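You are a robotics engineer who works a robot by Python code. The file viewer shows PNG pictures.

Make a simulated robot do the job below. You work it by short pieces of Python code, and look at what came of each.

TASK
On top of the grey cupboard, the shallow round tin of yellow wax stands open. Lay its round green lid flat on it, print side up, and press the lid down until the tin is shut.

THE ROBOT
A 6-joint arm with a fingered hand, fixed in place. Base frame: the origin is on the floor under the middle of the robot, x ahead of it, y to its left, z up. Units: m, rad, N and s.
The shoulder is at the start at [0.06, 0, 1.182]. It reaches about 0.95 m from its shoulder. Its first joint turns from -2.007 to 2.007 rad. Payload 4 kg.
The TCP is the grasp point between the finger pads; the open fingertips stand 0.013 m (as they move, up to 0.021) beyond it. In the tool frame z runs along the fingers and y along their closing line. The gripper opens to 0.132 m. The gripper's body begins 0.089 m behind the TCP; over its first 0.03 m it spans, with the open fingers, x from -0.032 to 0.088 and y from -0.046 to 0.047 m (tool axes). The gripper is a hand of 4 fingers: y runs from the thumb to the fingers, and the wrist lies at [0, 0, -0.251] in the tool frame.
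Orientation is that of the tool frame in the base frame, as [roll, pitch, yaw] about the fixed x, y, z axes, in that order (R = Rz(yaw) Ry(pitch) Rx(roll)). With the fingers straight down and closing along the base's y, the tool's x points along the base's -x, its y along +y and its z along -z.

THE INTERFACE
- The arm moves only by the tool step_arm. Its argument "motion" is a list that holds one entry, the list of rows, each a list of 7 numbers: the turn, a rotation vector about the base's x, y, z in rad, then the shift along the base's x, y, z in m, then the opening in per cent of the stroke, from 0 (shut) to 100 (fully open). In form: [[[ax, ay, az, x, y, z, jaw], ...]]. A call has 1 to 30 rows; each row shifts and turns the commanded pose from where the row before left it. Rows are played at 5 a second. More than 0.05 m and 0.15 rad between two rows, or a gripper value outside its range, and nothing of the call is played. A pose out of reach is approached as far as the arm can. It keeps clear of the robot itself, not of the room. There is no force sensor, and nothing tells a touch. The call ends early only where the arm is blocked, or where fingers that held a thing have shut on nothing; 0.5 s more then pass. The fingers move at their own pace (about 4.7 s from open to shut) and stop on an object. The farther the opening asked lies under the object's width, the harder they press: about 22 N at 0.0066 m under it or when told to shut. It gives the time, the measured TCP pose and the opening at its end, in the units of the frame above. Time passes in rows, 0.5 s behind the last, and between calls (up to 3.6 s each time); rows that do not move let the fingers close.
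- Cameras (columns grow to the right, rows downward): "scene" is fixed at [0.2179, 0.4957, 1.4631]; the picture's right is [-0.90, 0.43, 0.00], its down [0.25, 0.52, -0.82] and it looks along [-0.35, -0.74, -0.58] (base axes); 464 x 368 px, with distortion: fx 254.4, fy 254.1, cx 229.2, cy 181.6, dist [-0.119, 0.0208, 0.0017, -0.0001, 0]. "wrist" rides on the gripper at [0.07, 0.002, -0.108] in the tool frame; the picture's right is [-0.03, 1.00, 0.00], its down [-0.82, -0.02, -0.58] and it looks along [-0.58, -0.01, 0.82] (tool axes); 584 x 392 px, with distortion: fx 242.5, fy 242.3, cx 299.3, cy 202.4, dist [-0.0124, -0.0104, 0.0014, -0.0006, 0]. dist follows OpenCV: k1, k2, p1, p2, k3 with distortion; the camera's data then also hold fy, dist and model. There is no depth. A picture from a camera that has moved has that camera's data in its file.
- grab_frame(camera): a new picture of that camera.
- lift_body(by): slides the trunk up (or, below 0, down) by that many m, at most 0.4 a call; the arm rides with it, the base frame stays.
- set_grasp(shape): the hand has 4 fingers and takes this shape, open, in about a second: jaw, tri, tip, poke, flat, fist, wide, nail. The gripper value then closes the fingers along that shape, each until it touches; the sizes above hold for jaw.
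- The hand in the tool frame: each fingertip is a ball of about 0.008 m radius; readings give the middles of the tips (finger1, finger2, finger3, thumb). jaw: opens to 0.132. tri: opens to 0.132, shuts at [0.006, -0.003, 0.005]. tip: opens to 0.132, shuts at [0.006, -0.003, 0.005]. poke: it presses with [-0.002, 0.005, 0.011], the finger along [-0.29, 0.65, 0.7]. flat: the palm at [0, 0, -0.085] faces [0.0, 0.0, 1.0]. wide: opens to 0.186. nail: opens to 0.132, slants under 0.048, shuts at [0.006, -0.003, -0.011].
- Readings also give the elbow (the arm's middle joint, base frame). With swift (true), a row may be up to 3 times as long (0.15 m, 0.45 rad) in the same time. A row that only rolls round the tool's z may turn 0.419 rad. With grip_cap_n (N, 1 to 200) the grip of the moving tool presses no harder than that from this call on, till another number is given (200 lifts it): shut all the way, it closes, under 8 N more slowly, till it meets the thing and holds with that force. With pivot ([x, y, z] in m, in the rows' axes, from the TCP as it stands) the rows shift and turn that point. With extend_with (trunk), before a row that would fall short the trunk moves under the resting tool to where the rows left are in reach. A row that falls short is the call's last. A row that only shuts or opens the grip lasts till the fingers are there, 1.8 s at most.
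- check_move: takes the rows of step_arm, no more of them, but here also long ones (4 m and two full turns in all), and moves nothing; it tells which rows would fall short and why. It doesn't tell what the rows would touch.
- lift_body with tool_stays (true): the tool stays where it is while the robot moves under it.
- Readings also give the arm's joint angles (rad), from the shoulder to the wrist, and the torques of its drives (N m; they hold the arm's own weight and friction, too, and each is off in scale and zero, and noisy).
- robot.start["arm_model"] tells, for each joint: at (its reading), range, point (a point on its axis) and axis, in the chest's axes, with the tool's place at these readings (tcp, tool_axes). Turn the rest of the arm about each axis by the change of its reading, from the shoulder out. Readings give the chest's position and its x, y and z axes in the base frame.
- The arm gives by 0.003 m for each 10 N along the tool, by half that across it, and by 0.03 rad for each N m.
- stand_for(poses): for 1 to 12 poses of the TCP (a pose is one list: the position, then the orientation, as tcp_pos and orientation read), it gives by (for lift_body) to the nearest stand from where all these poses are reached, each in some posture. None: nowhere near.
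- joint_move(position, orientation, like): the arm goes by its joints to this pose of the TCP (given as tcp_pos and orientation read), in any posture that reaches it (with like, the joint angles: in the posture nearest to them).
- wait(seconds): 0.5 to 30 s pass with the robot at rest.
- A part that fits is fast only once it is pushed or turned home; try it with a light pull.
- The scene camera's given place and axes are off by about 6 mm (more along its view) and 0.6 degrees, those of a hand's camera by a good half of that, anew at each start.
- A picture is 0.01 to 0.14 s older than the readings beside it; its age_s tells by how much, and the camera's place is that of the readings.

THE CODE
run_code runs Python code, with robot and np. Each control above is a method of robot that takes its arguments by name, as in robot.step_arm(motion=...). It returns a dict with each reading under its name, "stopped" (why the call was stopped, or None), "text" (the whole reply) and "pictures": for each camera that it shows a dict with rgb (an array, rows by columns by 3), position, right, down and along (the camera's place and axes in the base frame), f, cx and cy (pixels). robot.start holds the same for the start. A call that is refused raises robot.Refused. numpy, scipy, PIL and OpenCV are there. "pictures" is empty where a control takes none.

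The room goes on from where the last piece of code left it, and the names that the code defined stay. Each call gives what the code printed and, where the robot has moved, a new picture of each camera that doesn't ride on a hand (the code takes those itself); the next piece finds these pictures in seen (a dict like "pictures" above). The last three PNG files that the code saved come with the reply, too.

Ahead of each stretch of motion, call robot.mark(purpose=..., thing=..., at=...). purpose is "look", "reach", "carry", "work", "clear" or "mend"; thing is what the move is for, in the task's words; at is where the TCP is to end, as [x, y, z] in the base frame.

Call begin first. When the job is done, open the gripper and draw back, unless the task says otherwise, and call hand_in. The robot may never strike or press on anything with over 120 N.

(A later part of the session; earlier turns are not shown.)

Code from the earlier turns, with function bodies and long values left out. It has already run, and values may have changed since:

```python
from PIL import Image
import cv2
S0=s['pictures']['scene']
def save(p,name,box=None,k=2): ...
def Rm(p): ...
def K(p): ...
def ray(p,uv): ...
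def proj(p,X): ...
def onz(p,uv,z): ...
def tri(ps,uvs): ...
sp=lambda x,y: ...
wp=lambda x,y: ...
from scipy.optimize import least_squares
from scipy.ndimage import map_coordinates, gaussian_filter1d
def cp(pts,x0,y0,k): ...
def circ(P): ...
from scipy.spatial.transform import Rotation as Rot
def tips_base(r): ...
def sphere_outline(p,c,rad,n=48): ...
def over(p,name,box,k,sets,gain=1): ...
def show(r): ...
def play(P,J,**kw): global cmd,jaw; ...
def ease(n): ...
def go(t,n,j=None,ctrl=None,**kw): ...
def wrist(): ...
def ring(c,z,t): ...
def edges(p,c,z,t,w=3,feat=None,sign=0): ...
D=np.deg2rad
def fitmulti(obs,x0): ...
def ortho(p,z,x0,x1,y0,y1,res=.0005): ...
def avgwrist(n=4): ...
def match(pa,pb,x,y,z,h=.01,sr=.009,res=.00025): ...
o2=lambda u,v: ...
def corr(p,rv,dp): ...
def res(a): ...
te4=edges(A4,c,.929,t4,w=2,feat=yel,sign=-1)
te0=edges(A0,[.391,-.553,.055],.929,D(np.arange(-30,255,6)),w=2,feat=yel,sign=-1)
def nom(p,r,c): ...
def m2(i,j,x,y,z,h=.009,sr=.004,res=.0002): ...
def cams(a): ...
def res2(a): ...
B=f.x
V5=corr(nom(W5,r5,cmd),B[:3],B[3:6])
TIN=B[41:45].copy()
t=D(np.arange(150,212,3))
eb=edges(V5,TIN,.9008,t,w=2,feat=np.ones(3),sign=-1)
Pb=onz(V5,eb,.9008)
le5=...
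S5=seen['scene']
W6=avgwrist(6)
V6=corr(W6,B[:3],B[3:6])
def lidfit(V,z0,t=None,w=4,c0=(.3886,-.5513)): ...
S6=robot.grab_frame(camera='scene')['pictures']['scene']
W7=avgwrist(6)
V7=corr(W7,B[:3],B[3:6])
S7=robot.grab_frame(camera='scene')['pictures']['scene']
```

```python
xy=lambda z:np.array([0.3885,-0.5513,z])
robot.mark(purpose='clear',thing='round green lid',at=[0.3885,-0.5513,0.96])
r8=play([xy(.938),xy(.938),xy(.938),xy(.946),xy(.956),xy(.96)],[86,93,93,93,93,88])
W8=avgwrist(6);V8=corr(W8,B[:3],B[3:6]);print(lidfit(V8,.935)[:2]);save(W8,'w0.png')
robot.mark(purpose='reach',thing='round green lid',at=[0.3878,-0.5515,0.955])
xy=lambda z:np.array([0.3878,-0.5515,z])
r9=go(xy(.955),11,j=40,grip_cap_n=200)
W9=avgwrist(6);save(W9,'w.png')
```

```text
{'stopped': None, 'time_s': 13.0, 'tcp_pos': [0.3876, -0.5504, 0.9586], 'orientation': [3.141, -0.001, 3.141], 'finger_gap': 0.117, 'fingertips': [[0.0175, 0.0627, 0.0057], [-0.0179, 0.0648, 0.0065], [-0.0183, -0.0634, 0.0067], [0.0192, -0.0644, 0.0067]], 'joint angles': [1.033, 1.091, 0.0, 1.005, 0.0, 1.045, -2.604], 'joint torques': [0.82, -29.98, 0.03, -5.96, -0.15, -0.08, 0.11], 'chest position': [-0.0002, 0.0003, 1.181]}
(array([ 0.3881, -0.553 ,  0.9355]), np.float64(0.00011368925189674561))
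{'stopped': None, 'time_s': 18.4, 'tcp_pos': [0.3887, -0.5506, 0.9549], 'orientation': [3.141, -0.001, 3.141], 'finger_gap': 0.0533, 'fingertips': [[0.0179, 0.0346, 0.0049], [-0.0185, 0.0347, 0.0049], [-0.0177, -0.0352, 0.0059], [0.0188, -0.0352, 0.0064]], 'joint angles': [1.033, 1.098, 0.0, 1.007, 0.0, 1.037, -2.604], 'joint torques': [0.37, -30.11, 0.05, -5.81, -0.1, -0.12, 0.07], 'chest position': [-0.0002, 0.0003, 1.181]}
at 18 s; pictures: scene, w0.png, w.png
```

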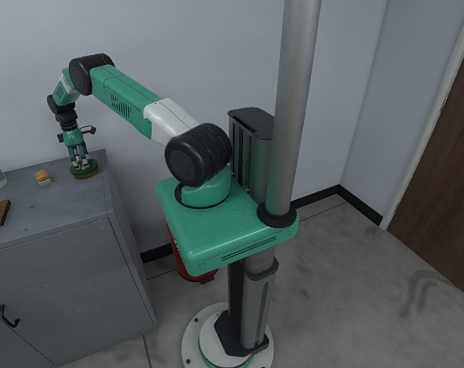

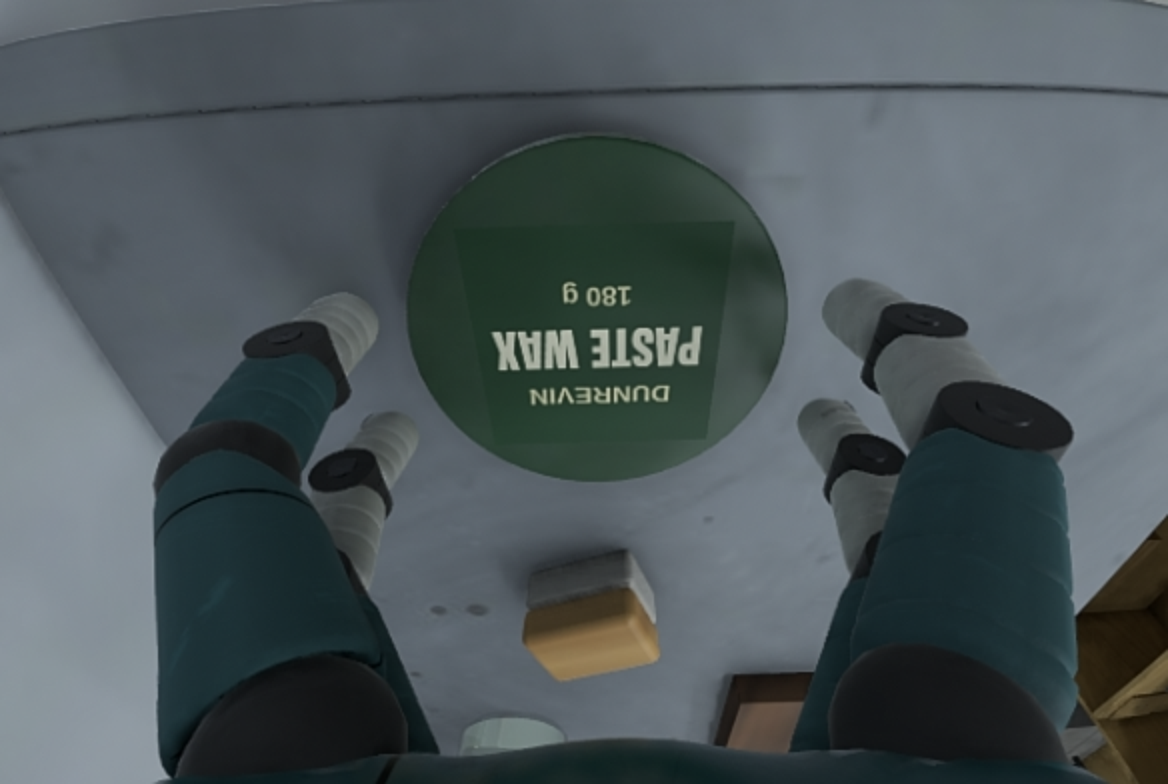

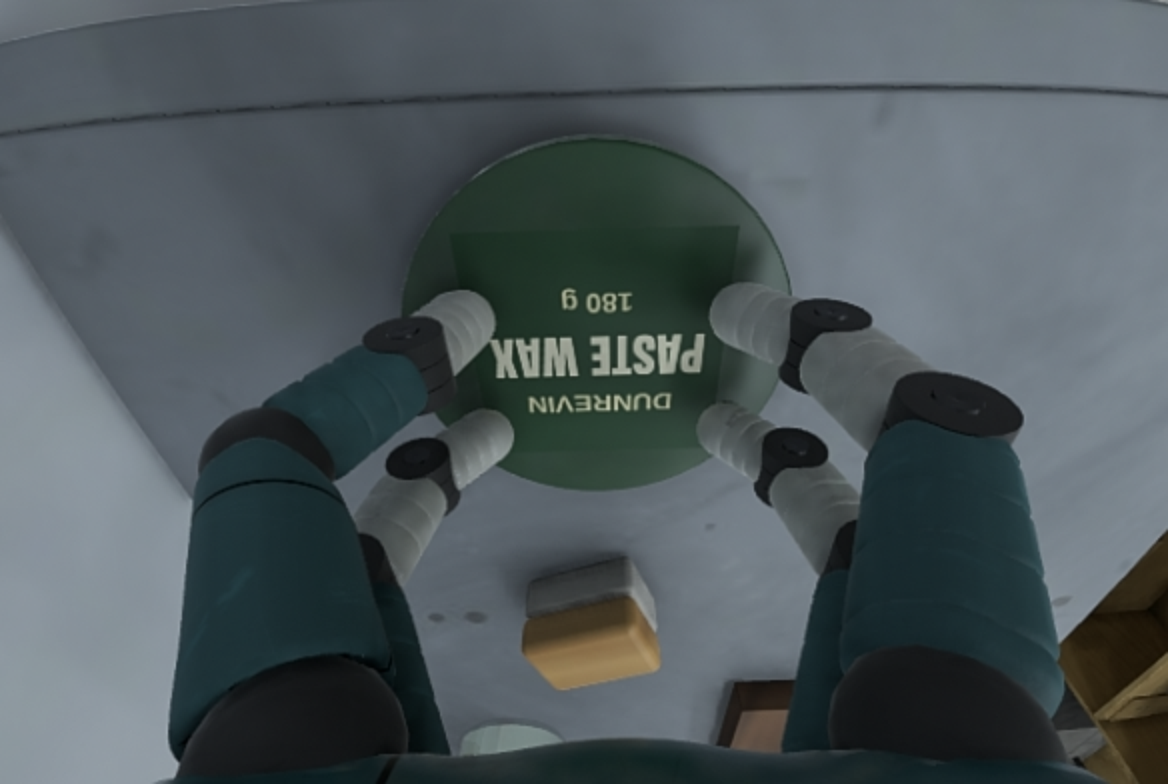

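```python
def avgscene(n=4):
    ps=[robot.grab_frame(camera='scene')['pictures']['scene'] for _ in range(n)];p=dict(ps[-1]);p['rgb']=np.mean([q['rgb'].astype(float) for q in ps],0).round().astype(np.uint8);return p
S9=avgscene(3)
robot.mark(purpose='work',thing='round green lid',at=[0.3878,-0.5515,0.944])
r10=play([xy(z) for z in(.951,.948,.945,.942,.939,.936,.934,.933)],[40]*8)
W10=avgwrist(3);save(W10,'w.png');V10=corr(W10,B[:3],B[3:6])
tt=D(np.r_[np.arange(-36,37,4),np.arange(106,150,4),np.arange(226,256,4)])
print(lidfit(corr(W9,B[:3],B[3:6]),.935,tt)[:2],lidfit(V10,.933,tt)[:2])
print('force ~',(r10['joint torques'][1]+30.6)/.64)
S10=avgscene(3)
Image.fromarray(np.hstack([cv2.resize(np.clip(p['rgb'][145:190,60:110]*1.6,0,255).astype(np.uint8),None,fx=12,fy=12,interpolation=cv2.INTER_CUBIC) for p in(S9,S10)])).save('s1.png')
```

```text
{'stopped': None, 'time_s': 20.2, 'tcp_pos': [0.3881, -0.551, 0.9477], 'orientation': [-3.139, 0.006, -3.14], 'finger_gap': 0.0532, 'fingertips': [[0.0179, 0.0346, 0.0049], [-0.0185, 0.0347, 0.0049], [-0.0181, -0.0337, 0.005], [0.0191, -0.034, 0.0053]], 'joint angles': [1.035, 1.115, 0.0, 0.995, 0.003, 1.03, -2.608], 'joint torques': [0.18, -6.9, -0.04, -0.47, 0.06, -1.69, 0.07], 'chest position': [-0.0014, 0.0023, 1.1817]}
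(array([ 0.3878, -0.5513,  0.9352]), np.float64(0.00026208346971876354)) (array([ 0.3889, -0.552 ,  0.9357]), np.float64(0.00020161945273456682))
force ~ 37.03125000000001
at 20 s; pictures: scene, w.png, s1.png
```

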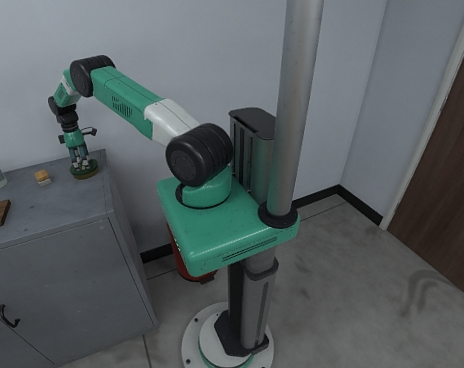

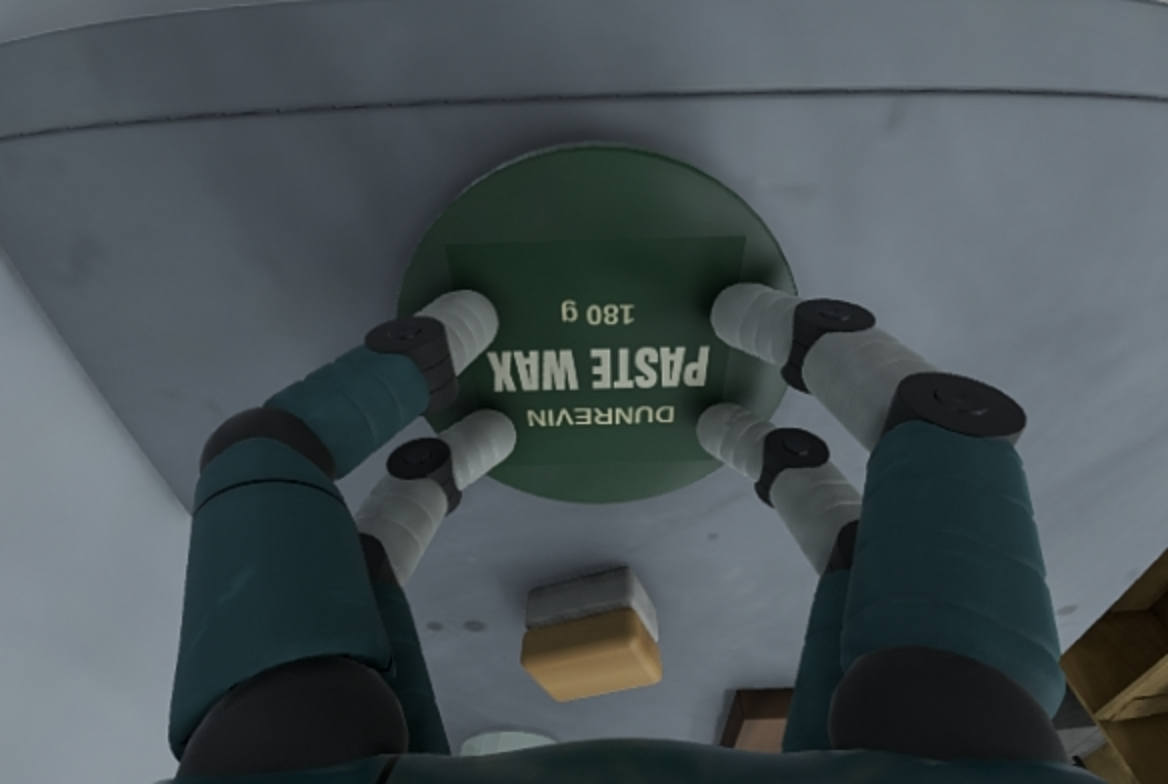

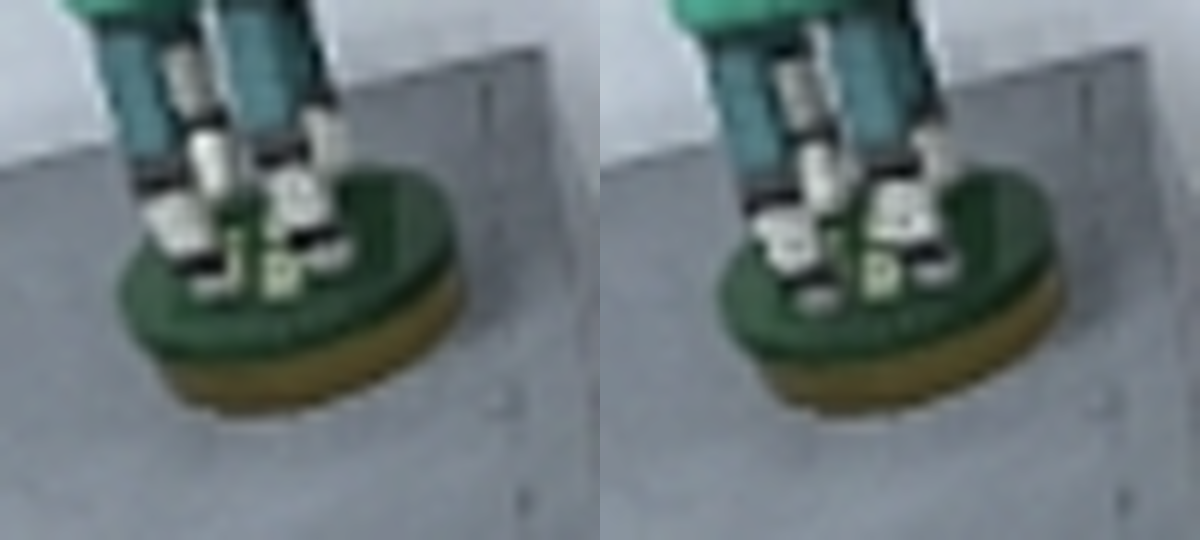

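```python
r11=play([xy(z) for z in(.930,.927,.925,.924)],[40]*4)
W11=avgwrist(3);save(W11,'w.png');V11=corr(W11,B[:3],B[3:6])
print(lidfit(V11,.933,tt)[:2])
print('force ~',(r11['joint torques'][1]+30.6)/.64)
S11=avgscene(3)
def cmp(*ps): Image.fromarray(np.hstack([cv2.resize(np.clip(p['rgb'][145:190,60:110]*1.6,0,255).astype(np.uint8),None,fx=12,fy=12,interpolation=cv2.INTER_CUBIC) for p in ps])).save('s1.png')
cmp(S10,S11)
```

```text
{'stopped': None, 'time_s': 21.5, 'tcp_pos': [0.3881, -0.5509, 0.9477], 'orientation': [3.138, 0.008, -3.14], 'finger_gap': 0.0539, 'fingertips': [[0.0179, 0.0346, 0.0049], [-0.0185, 0.0347, 0.0049], [-0.0181, -0.0337, 0.005], [0.0183, -0.0343, 0.0047]], 'joint angles': [1.037, 1.122, 0.0, 0.981, 0.01, 1.04, -2.615], 'joint torques': [-0.19, 4.77, 0.19, 3.28, -0.15, -2.41, 0.0], 'chest position': [-0.0028, 0.0038, 1.1818]}
(array([ 0.3878, -0.5527,  0.9343]), np.float64(0.00022294042201114457))
force ~ 55.26562500000001
at 22 s; pictures: scene, w.png, s1.png
```

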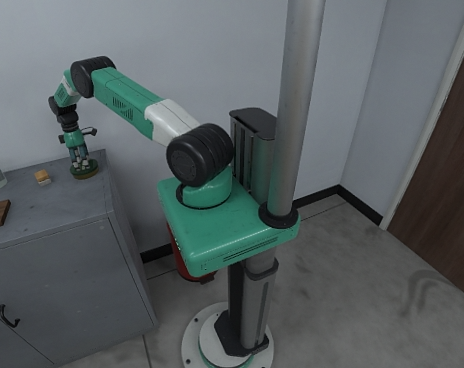

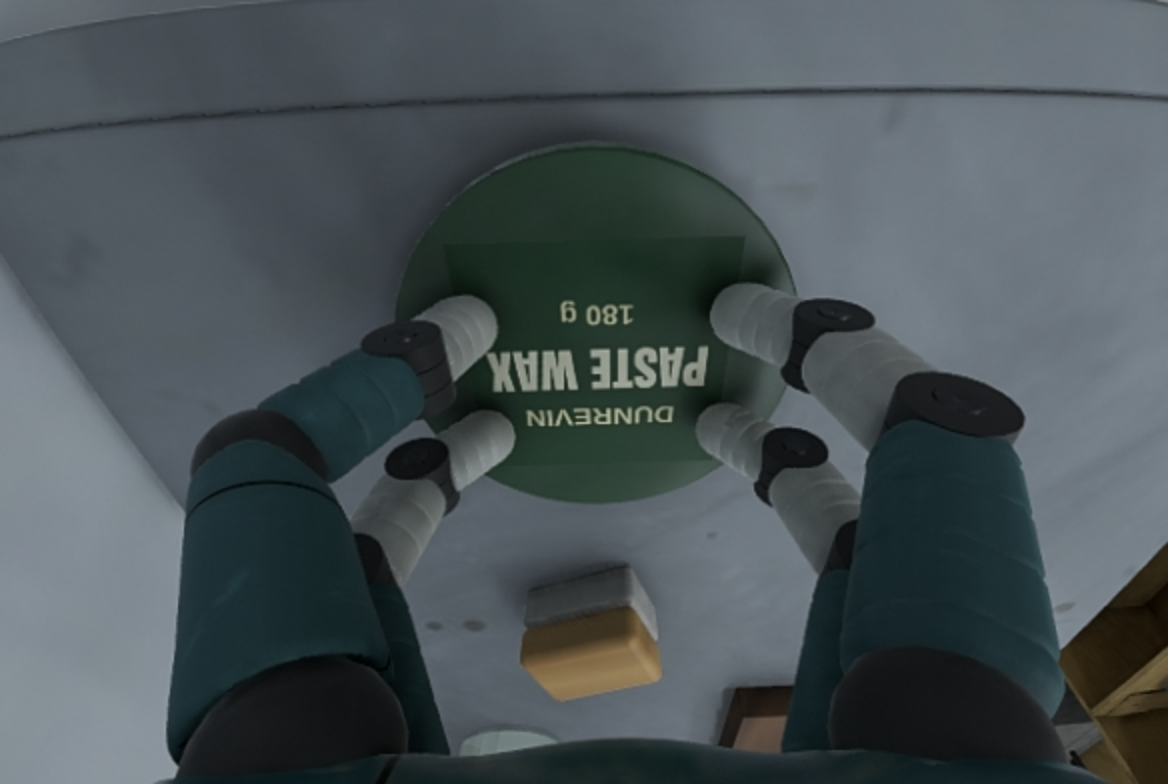

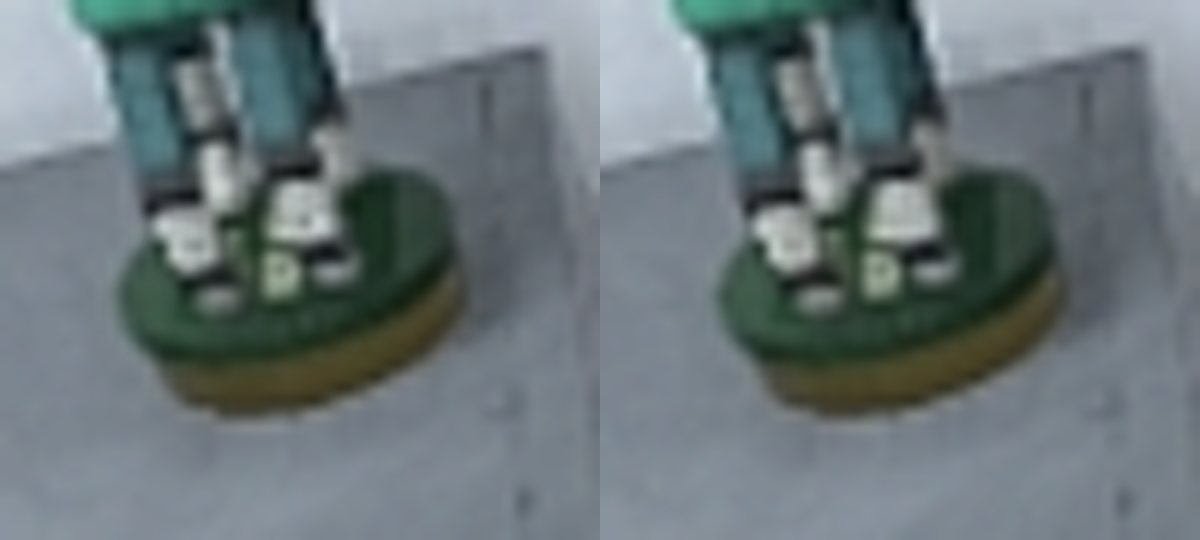

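```python
from scipy.ndimage import gaussian_filter
VV=cams(B)
def samp(p,X,sig=.7):
    uv=proj(p,X);return map_coordinates(p['g'],[uv[:,1],uv[:,0]],order=3,prefilter=False)
def prep(p):
    p=dict(p);p['g']=gaussian_filter(p['rgb'].astype(float).mean(2),.7);return p
def grid(x,y,z,hx,hy,st=.0007):
    X,Y=np.meshgrid(np.arange(-hx,hx,st)+x,np.arange(-hy,hy,st)+y,indexing='ij');return np.c_[X.ravel(),Y.ravel(),np.full(X.size,z)]
def nrm(v,G):
    A=np.c_[np.ones(len(G)),G[:,:2]-G[:,:2].mean(0)];v=v-A@np.linalg.lstsq(A,v,rcond=None)[0];return v/v.std()
ref=prep(corr(V5,np.zeros(3),np.array([.0007,.0005,0])))
pts=[onz(ref,wp(*uv),.9008)[0] for uv in[(711,533),(470,625),(430,625),(893,102),(200,103),(330,93),(450,88),(600,83),(750,80),(860,77),(980,76)]]
Gs=[grid(*p,.006,.006) for p in pts];Rf=[nrm(samp(ref,G),G) for G in Gs]
l5=lidfit(ref,.946)[0];print(l5)
GL=grid(.006,0,0,.022,.027,.0006);RL=nrm(samp(ref,GL+l5),GL)
def locate(W,z0):
    V=prep(corr(W,B[:3],B[3:6]))
    f=least_squares(lambda a:np.r_[np.concatenate([nrm(samp(corr(V,a[:3],a[3:]),G),G)-r for G,r in zip(Gs,Rf)]),a[:3]/.002,a[3:]/.001],np.zeros(6)+1e-5,x_scale=.001,diff_step=None)
    V=corr(V,f.x[:3],f.x[3:])
    l=lidfit(V,z0,tt)[0]
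    g=least_squares(lambda a:nrm(samp(V,Rot.from_rotvec([0,0,a[3]]).apply(GL)+a[:3]),GL)-RL,np.r_[l,0],x_scale=.001)
    h=least_squares(lambda a:nrm(samp(V,Rot.from_rotvec(a[3:]).apply(GL)+a[:3]),GL)-RL,np.r_[g.x[:3],0,0,g.x[3]],x_scale=.001)
    print('cam',f.x,'rim',l,'print',g.x,'tilt',h.x[2:5]);return V
for W in (W6,W7,W8,W9,W10,W11): locate(W,.935)
# tin height from its foot and rim in the first picture
tb=edges(VV[0],TIN,.9008,D(np.arange(105,200,5)),w=2.5)
for z in (.899,.9008,.902):print(z,np.median(np.hypot(*(onz(VV[0],tb,z)[:,:2]-TIN[:2]).T)))
for z in (.929,.9304,.932,.933):print(z,circ(onz(VV[0],te0,z))[0],circ(onz(VV[4],te4,z))[0])
```

```text
[ 0.3902 -0.5507  0.9459]
cam [-0.0011 -0.0008  0.0008  0.0005 -0.0005  0.0007] rim [ 0.3881 -0.5524  0.9367] print [ 0.388  -0.5524  0.9367  0.    ] tilt [ 0.9367 -0.0007 -0.0003]
cam [-0.0011 -0.0003 -0.0008 -0.0001 -0.      0.0002] rim [ 0.3882 -0.5523  0.9351] print [ 0.3883 -0.5522  0.9354  0.0004] tilt [ 0.9355 -0.0039  0.008 ]
cam [-0.      0.0001 -0.0002 -0.      0.0007 -0.0001] rim [ 0.3881 -0.5523  0.9353] print [ 0.3883 -0.5521  0.9354  0.0012] tilt [ 0.9355 -0.0072  0.0081]
cam [-0.0007 -0.0008  0.0007  0.0001 -0.001   0.0003] rim [ 0.3879 -0.5523  0.9356] print [ 0.3883 -0.5521  0.9354  0.002 ] tilt [ 0.9356 -0.0111  0.0097]
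cam [-0.001   0.0003 -0.0006 -0.0009 -0.0003 -0.0003] rim [ 0.3879 -0.5524  0.9353] print [ 0.3883 -0.5522  0.9352  0.0024] tilt [ 0.9353 -0.0072  0.008 ]
cam [-0.001  -0.0011 -0.0022  0.0005  0.0008  0.0005] rim [ 0.3881 -0.5524  0.9352] print [ 0.3884 -0.5523  0.9351  0.002 ] tilt [ 0.9352 -0.0094  0.0079]
0.899 0.051756072193255315
0.9008 0.052692239242064974
0.902 0.05339475151386661
0.929 [ 0.3897 -0.552   0.0542] [ 0.3892 -0.552   0.0545]
0.9304 [ 0.3886 -0.5513  0.0539] [ 0.3887 -0.5512  0.054 ]
0.932 [ 0.3874 -0.5506  0.0536] [ 0.3881 -0.5504  0.0534]
0.933 [ 0.3867 -0.5501  0.0534] [ 0.3878 -0.5499  0.053 ]
at 22 s; pictures: none, as the robot has not moved
```

```python
robot.mark(purpose='reach',thing='round green lid',at=[0.3885,-0.5513,0.937])
xy2=lambda z:np.array([0.3885,-0.5513,z])
P=[xy(z) for z in(.931,.940,.949,.956)]+[xy2(z) for z in(.959,.960,.960,.960,.960,.960,.960,.960,.960,.959,.958,.957,.956,.954)]
J=[40]*4+list(np.linspace(45,94,12))+[94,94]
r12=play(P,J)
W12=avgwrist(2);save(W12,'w.png');locate(W12,.935);
```

```text
{'stopped': None, 'time_s': 26.9, 'tcp_pos': [0.388, -0.5498, 0.9516], 'orientation': [-3.141, 0.0, 3.141], 'finger_gap': 0.1253, 'fingertips': [[0.0184, 0.0703, 0.0063], [-0.0184, 0.0695, 0.0063], [-0.0182, -0.0711, 0.0062], [0.0191, -0.0706, 0.0057]], 'joint angles': [1.033, 1.1, 0.0, 1.009, 0.0, 1.033, -2.604], 'joint torques': [0.31, -30.17, 0.1, -5.73, -0.12, -0.25, 0.13], 'chest position': [-0.0004, 0.0004, 1.1819]}
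cam [-0.0002 -0.0009 -0.001   0.0006 -0.      0.0007] rim [ 0.3882 -0.5525  0.9355] print [ 0.3884 -0.5523  0.9355  0.0017] tilt [ 0.9356 -0.0099  0.0083]
at 27 s; pictures: scene, w.png
```

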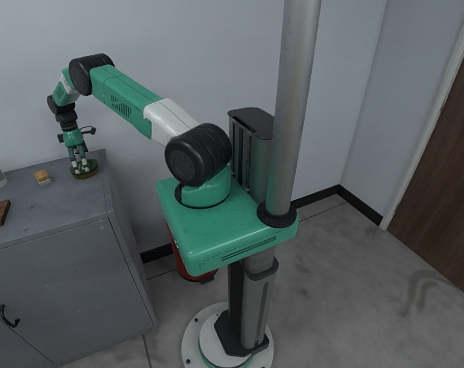

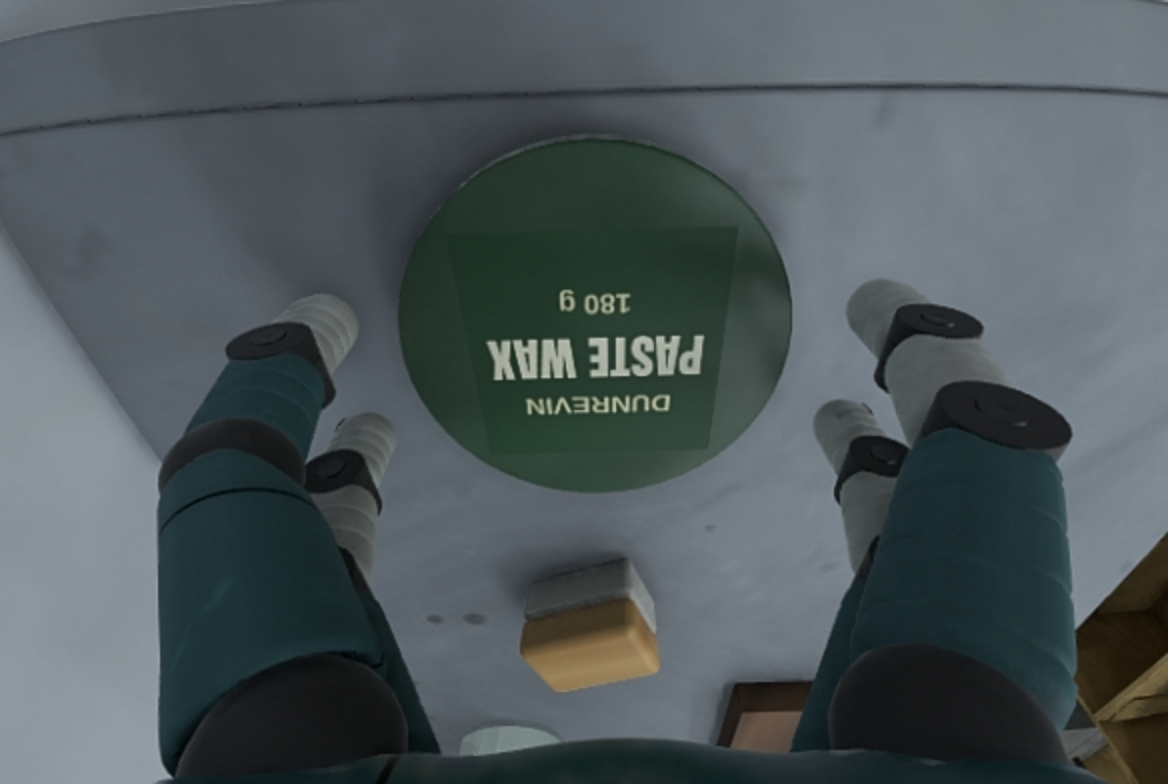

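```python
xy2=lambda z:np.array([0.3886,-0.5517,z])
r13=play([xy2(z) for z in(.948,.941,.9375,.9375,.9375)],[94,92,90,72,72],grip_cap_n=10)
W13=wrist();S13=avgscene(2)
robot.mark(purpose='work',thing='round green lid',at=[0.3886,-0.5517,0.944])
r14=play([xy2(z) for z in(.9395,.942,.9445)],[72]*3)
W14=avgwrist(2);S14=avgscene(3);save(W14,'w.png');cmp(S13,S14)
locate(W13,.935);locate(W14,.942);
```

```text
{'stopped': None, 'time_s': 28.9, 'tcp_pos': [0.389, -0.5506, 0.937], 'orientation': [-3.14, 0.0, 3.141], 'finger_gap': 0.11, 'fingertips': [[0.0185, 0.0598, 0.0068], [-0.0181, 0.0599, 0.0071], [-0.0178, -0.061, 0.0066], [0.0185, -0.0595, 0.0056]], 'joint angles': [1.031, 1.122, 0.0, 1.012, 0.0, 1.007, -2.602], 'joint torques': [1.04, -30.77, 0.11, -5.48, -0.21, -0.33, 0.11], 'chest position': [-0.0004, 0.0006, 1.1819]}
{'stopped': None, 'time_s': 30.0, 'tcp_pos': [0.3879, -0.5514, 0.9442], 'orientation': [-3.141, 0.0, 3.141], 'finger_gap': 0.1097, 'fingertips': [[0.0185, 0.0598, 0.0068], [-0.0181, 0.0599, 0.0071], [-0.0178, -0.061, 0.0066], [0.0185, -0.0595, 0.0056]], 'joint angles': [1.033, 1.114, 0.0, 1.009, 0.0, 1.021, -2.604], 'joint torques': [0.56, -31.75, 0.2, -6.22, -0.14, -0.04, 0.07], 'chest position': [-0.0002, 0.0002, 1.1819]}
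cam [-0.0001  0.0002 -0.0004 -0.0007  0.0002  0.0003] rim [ 0.3884 -0.5508  0.9353] print [ 0.3885 -0.5506  0.9356 -0.0026] tilt [ 0.9357 -0.0063  0.0077]
cam [-0.0013  0.0005  0.     -0.0012 -0.0008 -0.001 ] rim [ 0.3883 -0.5514  0.9413] print [ 0.3883 -0.5513  0.9415 -0.004 ] tilt [ 0.9416 -0.0024  0.005 ]
at 30 s; pictures: scene, w.png, s1.png
```

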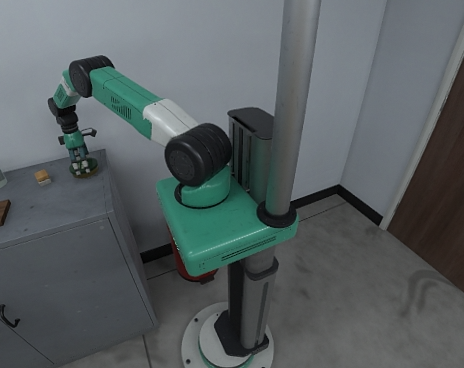

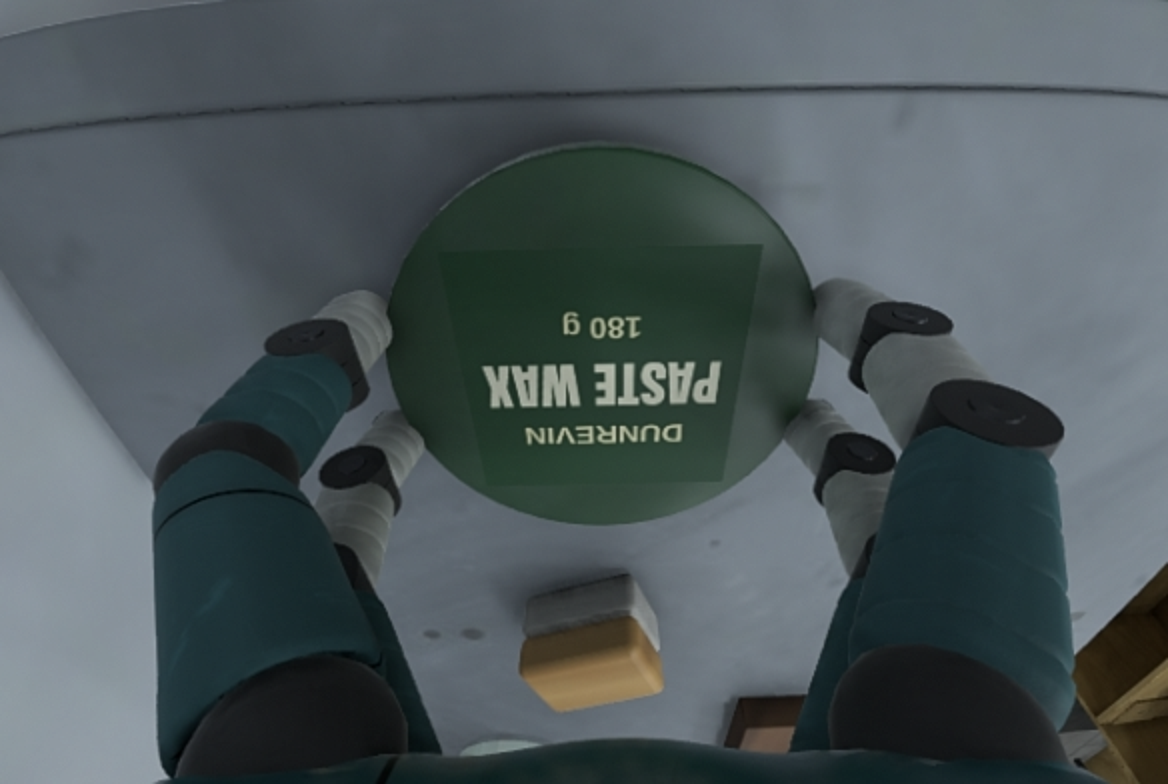

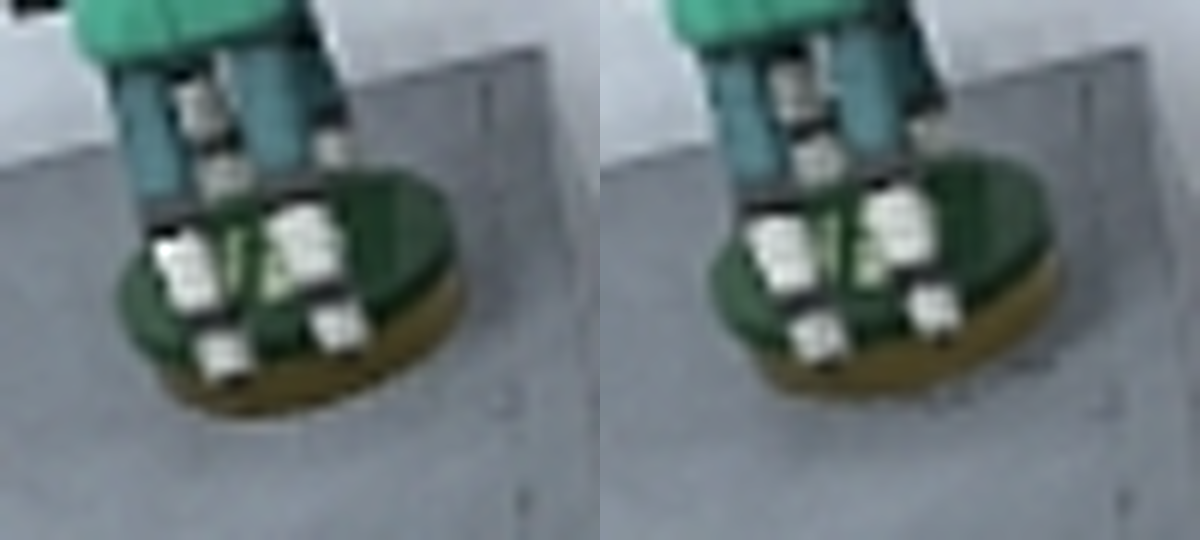

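```python
def foot(p):
    im=p['rgb'].astype(float);y=im[...,0]-im[...,2];o=[]
    for u in (78,81,84,87,90,93):
        pr=y[165:186,u-1:u+2].mean(1);s=np.arange(0,20,.05);g=gaussian_filter1d(np.interp(s,np.arange(21),pr),14,order=1);g[s<6]=0;o.append(165+s[g.argmin()])
    return np.round(o,2)
for n,p in(('open',S0),('rest',S9),('pressed',S11),('gripped',S13),('pulled',S14)):print(n,foot(p))
for V in (VV[1],VV[2]):
    V=prep(V);h=least_squares(lambda a:nrm(samp(V,Rot.from_rotvec(a[3:]).apply(GL)+a[:3]),GL)-RL,np.r_[.4561,-.3201,.9119,0,0,0],x_scale=.001);print('lid when on the cupboard',h.x)
```

```text
open [173.7  179.25 178.65 178.15 177.1  175.45]
rest [178.8  178.95 178.65 177.9  176.9  175.4 ]
pressed [178.9  178.9  178.6  177.8  176.85 175.35]
gripped [179.4  179.4  178.95 178.15 177.3  175.35]
pulled [178.05 177.85 177.45 176.85 175.85 174.1 ]
lid when on the cupboard [ 0.4562 -0.32    0.9121 -0.0121  0.0101  0.0005]
lid when on the cupboard [ 0.4563 -0.32    0.912  -0.0067  0.0059  0.0008]
at 30 s; pictures: none, as the robot has not moved
```

```python
robot.mark(purpose='carry',thing='tin of yellow wax',at=[0.3886,-0.5517,0.937])
r15=play([xy2(z) for z in(.942,.939,.937)],[72]*3)
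robot.mark(purpose='clear',thing='tin of yellow wax',at=[0.36,-0.52,1.06])
P=[xy2(z) for z in(.9375,.9375,.9375,.945,.962)]+[np.array(p) for p in([.386,-.549,.988],[.379,-.541,1.015],[.37,-.531,1.038],[.363,-.523,1.053],[.36,-.52,1.06])]
r16=play(P,[88,96]+[100]*8)
W16=avgwrist(3);S16=avgscene(3);save(W16,'w.png');cmp(S0,S16);print(foot(S16))
print(lidfit(corr(W16,B[:3],B[3:6]),.935,D(np.arange(-110,111,5)))[:2])
Image.fromarray(np.hstack([cv2.resize(p['rgb'][130:260,0:130].astype(np.uint8),None,fx=5,fy=5,interpolation=cv2.INTER_CUBIC) for p in(S0,S16)])).save('s2.png')
```

```text
{'stopped': None, 'time_s': 31.0, 'tcp_pos': [0.3885, -0.5505, 0.9382], 'orientation': [-3.14, 0.0, 3.141], 'finger_gap': 0.1097, 'fingertips': [[0.0185, 0.0598, 0.0068], [-0.0181, 0.0599, 0.0071], [-0.0178, -0.061, 0.0066], [0.0185, -0.0595, 0.0056]], 'joint angles': [1.031, 1.122, 0.0, 1.011, 0.0, 1.009, -2.602], 'joint torques': [0.44, -30.78, 0.11, -5.94, -0.12, -0.24, 0.09], 'chest position': [-0.0003, 0.0004, 1.1819]}
{'stopped': None, 'time_s': 34.6, 'tcp_pos': [0.3602, -0.5213, 1.0582], 'orientation': [-3.141, 0.0, 3.141], 'finger_gap': 0.1314, 'fingertips': [[0.0185, 0.0741, 0.005], [-0.0179, 0.0745, 0.005], [-0.0178, -0.0741, 0.0048], [0.0188, -0.0738, 0.005]], 'joint angles': [1.049, 0.843, 0.0, 1.199, 0.0, 1.1, -2.62], 'joint torques': [0.84, -27.06, 0.16, -5.93, -0.14, 0.03, 0.11], 'chest position': [-0.0002, 0.0004, 1.1819]}
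[179.15 179.25 178.85 178.15 176.95 175.4 ]
(array([ 0.3865, -0.5504,  0.9343]), np.float64(0.00014138518208817982))
at 35 s; pictures: scene, w.png, s1.png, s2.png
```

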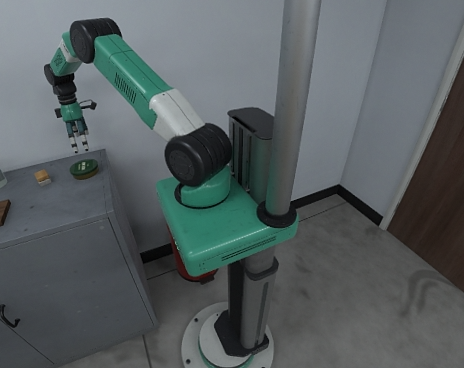

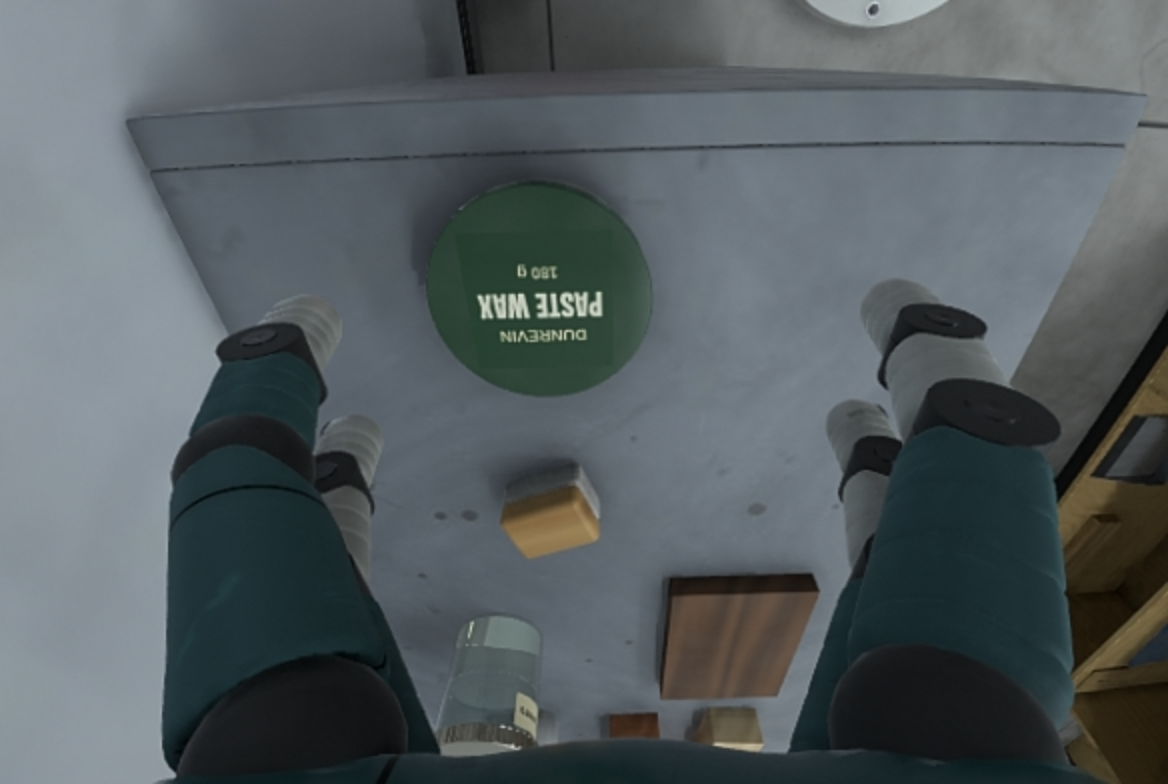

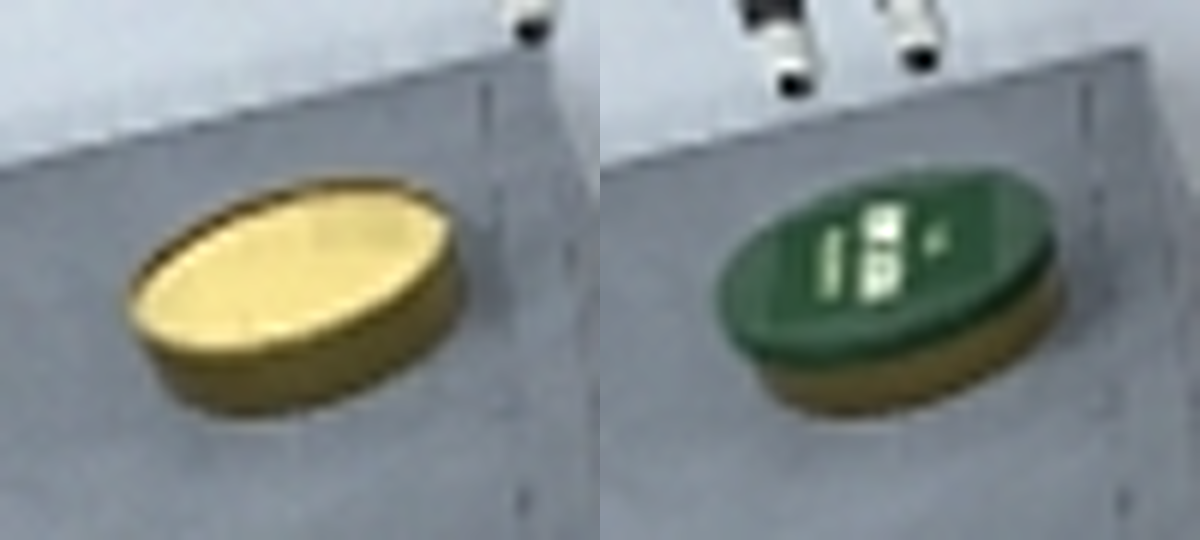

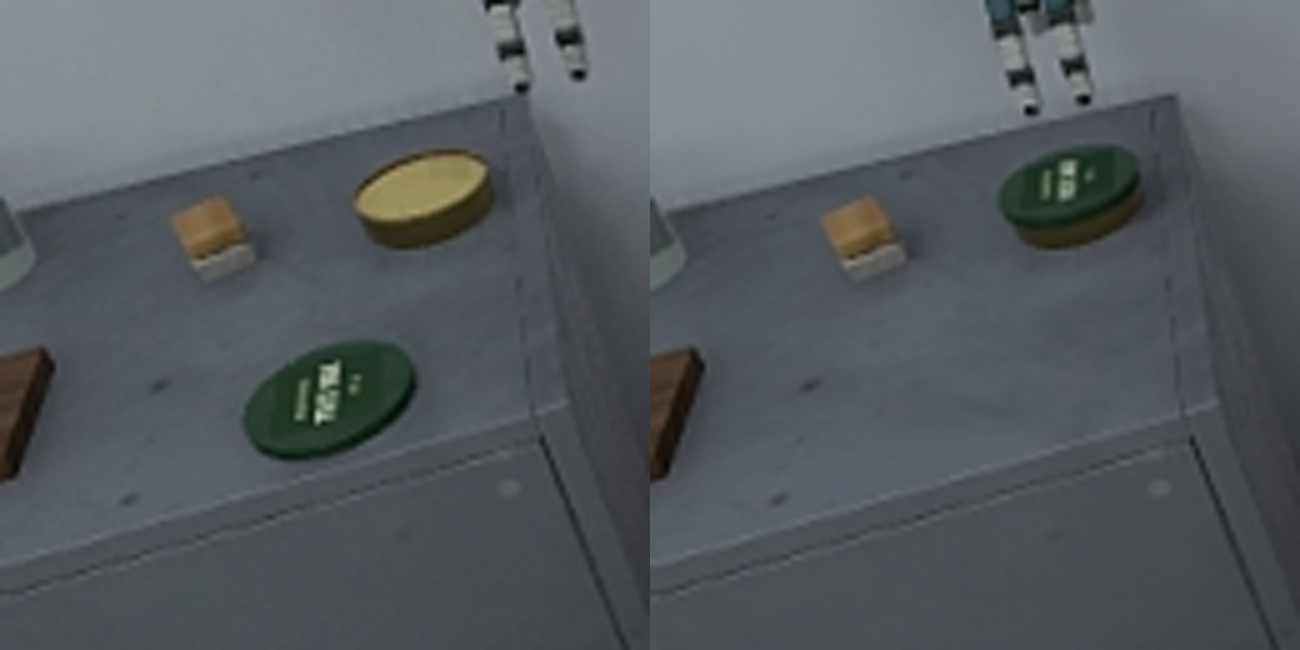

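Request:
hand_in()

```text
Handed in.
```

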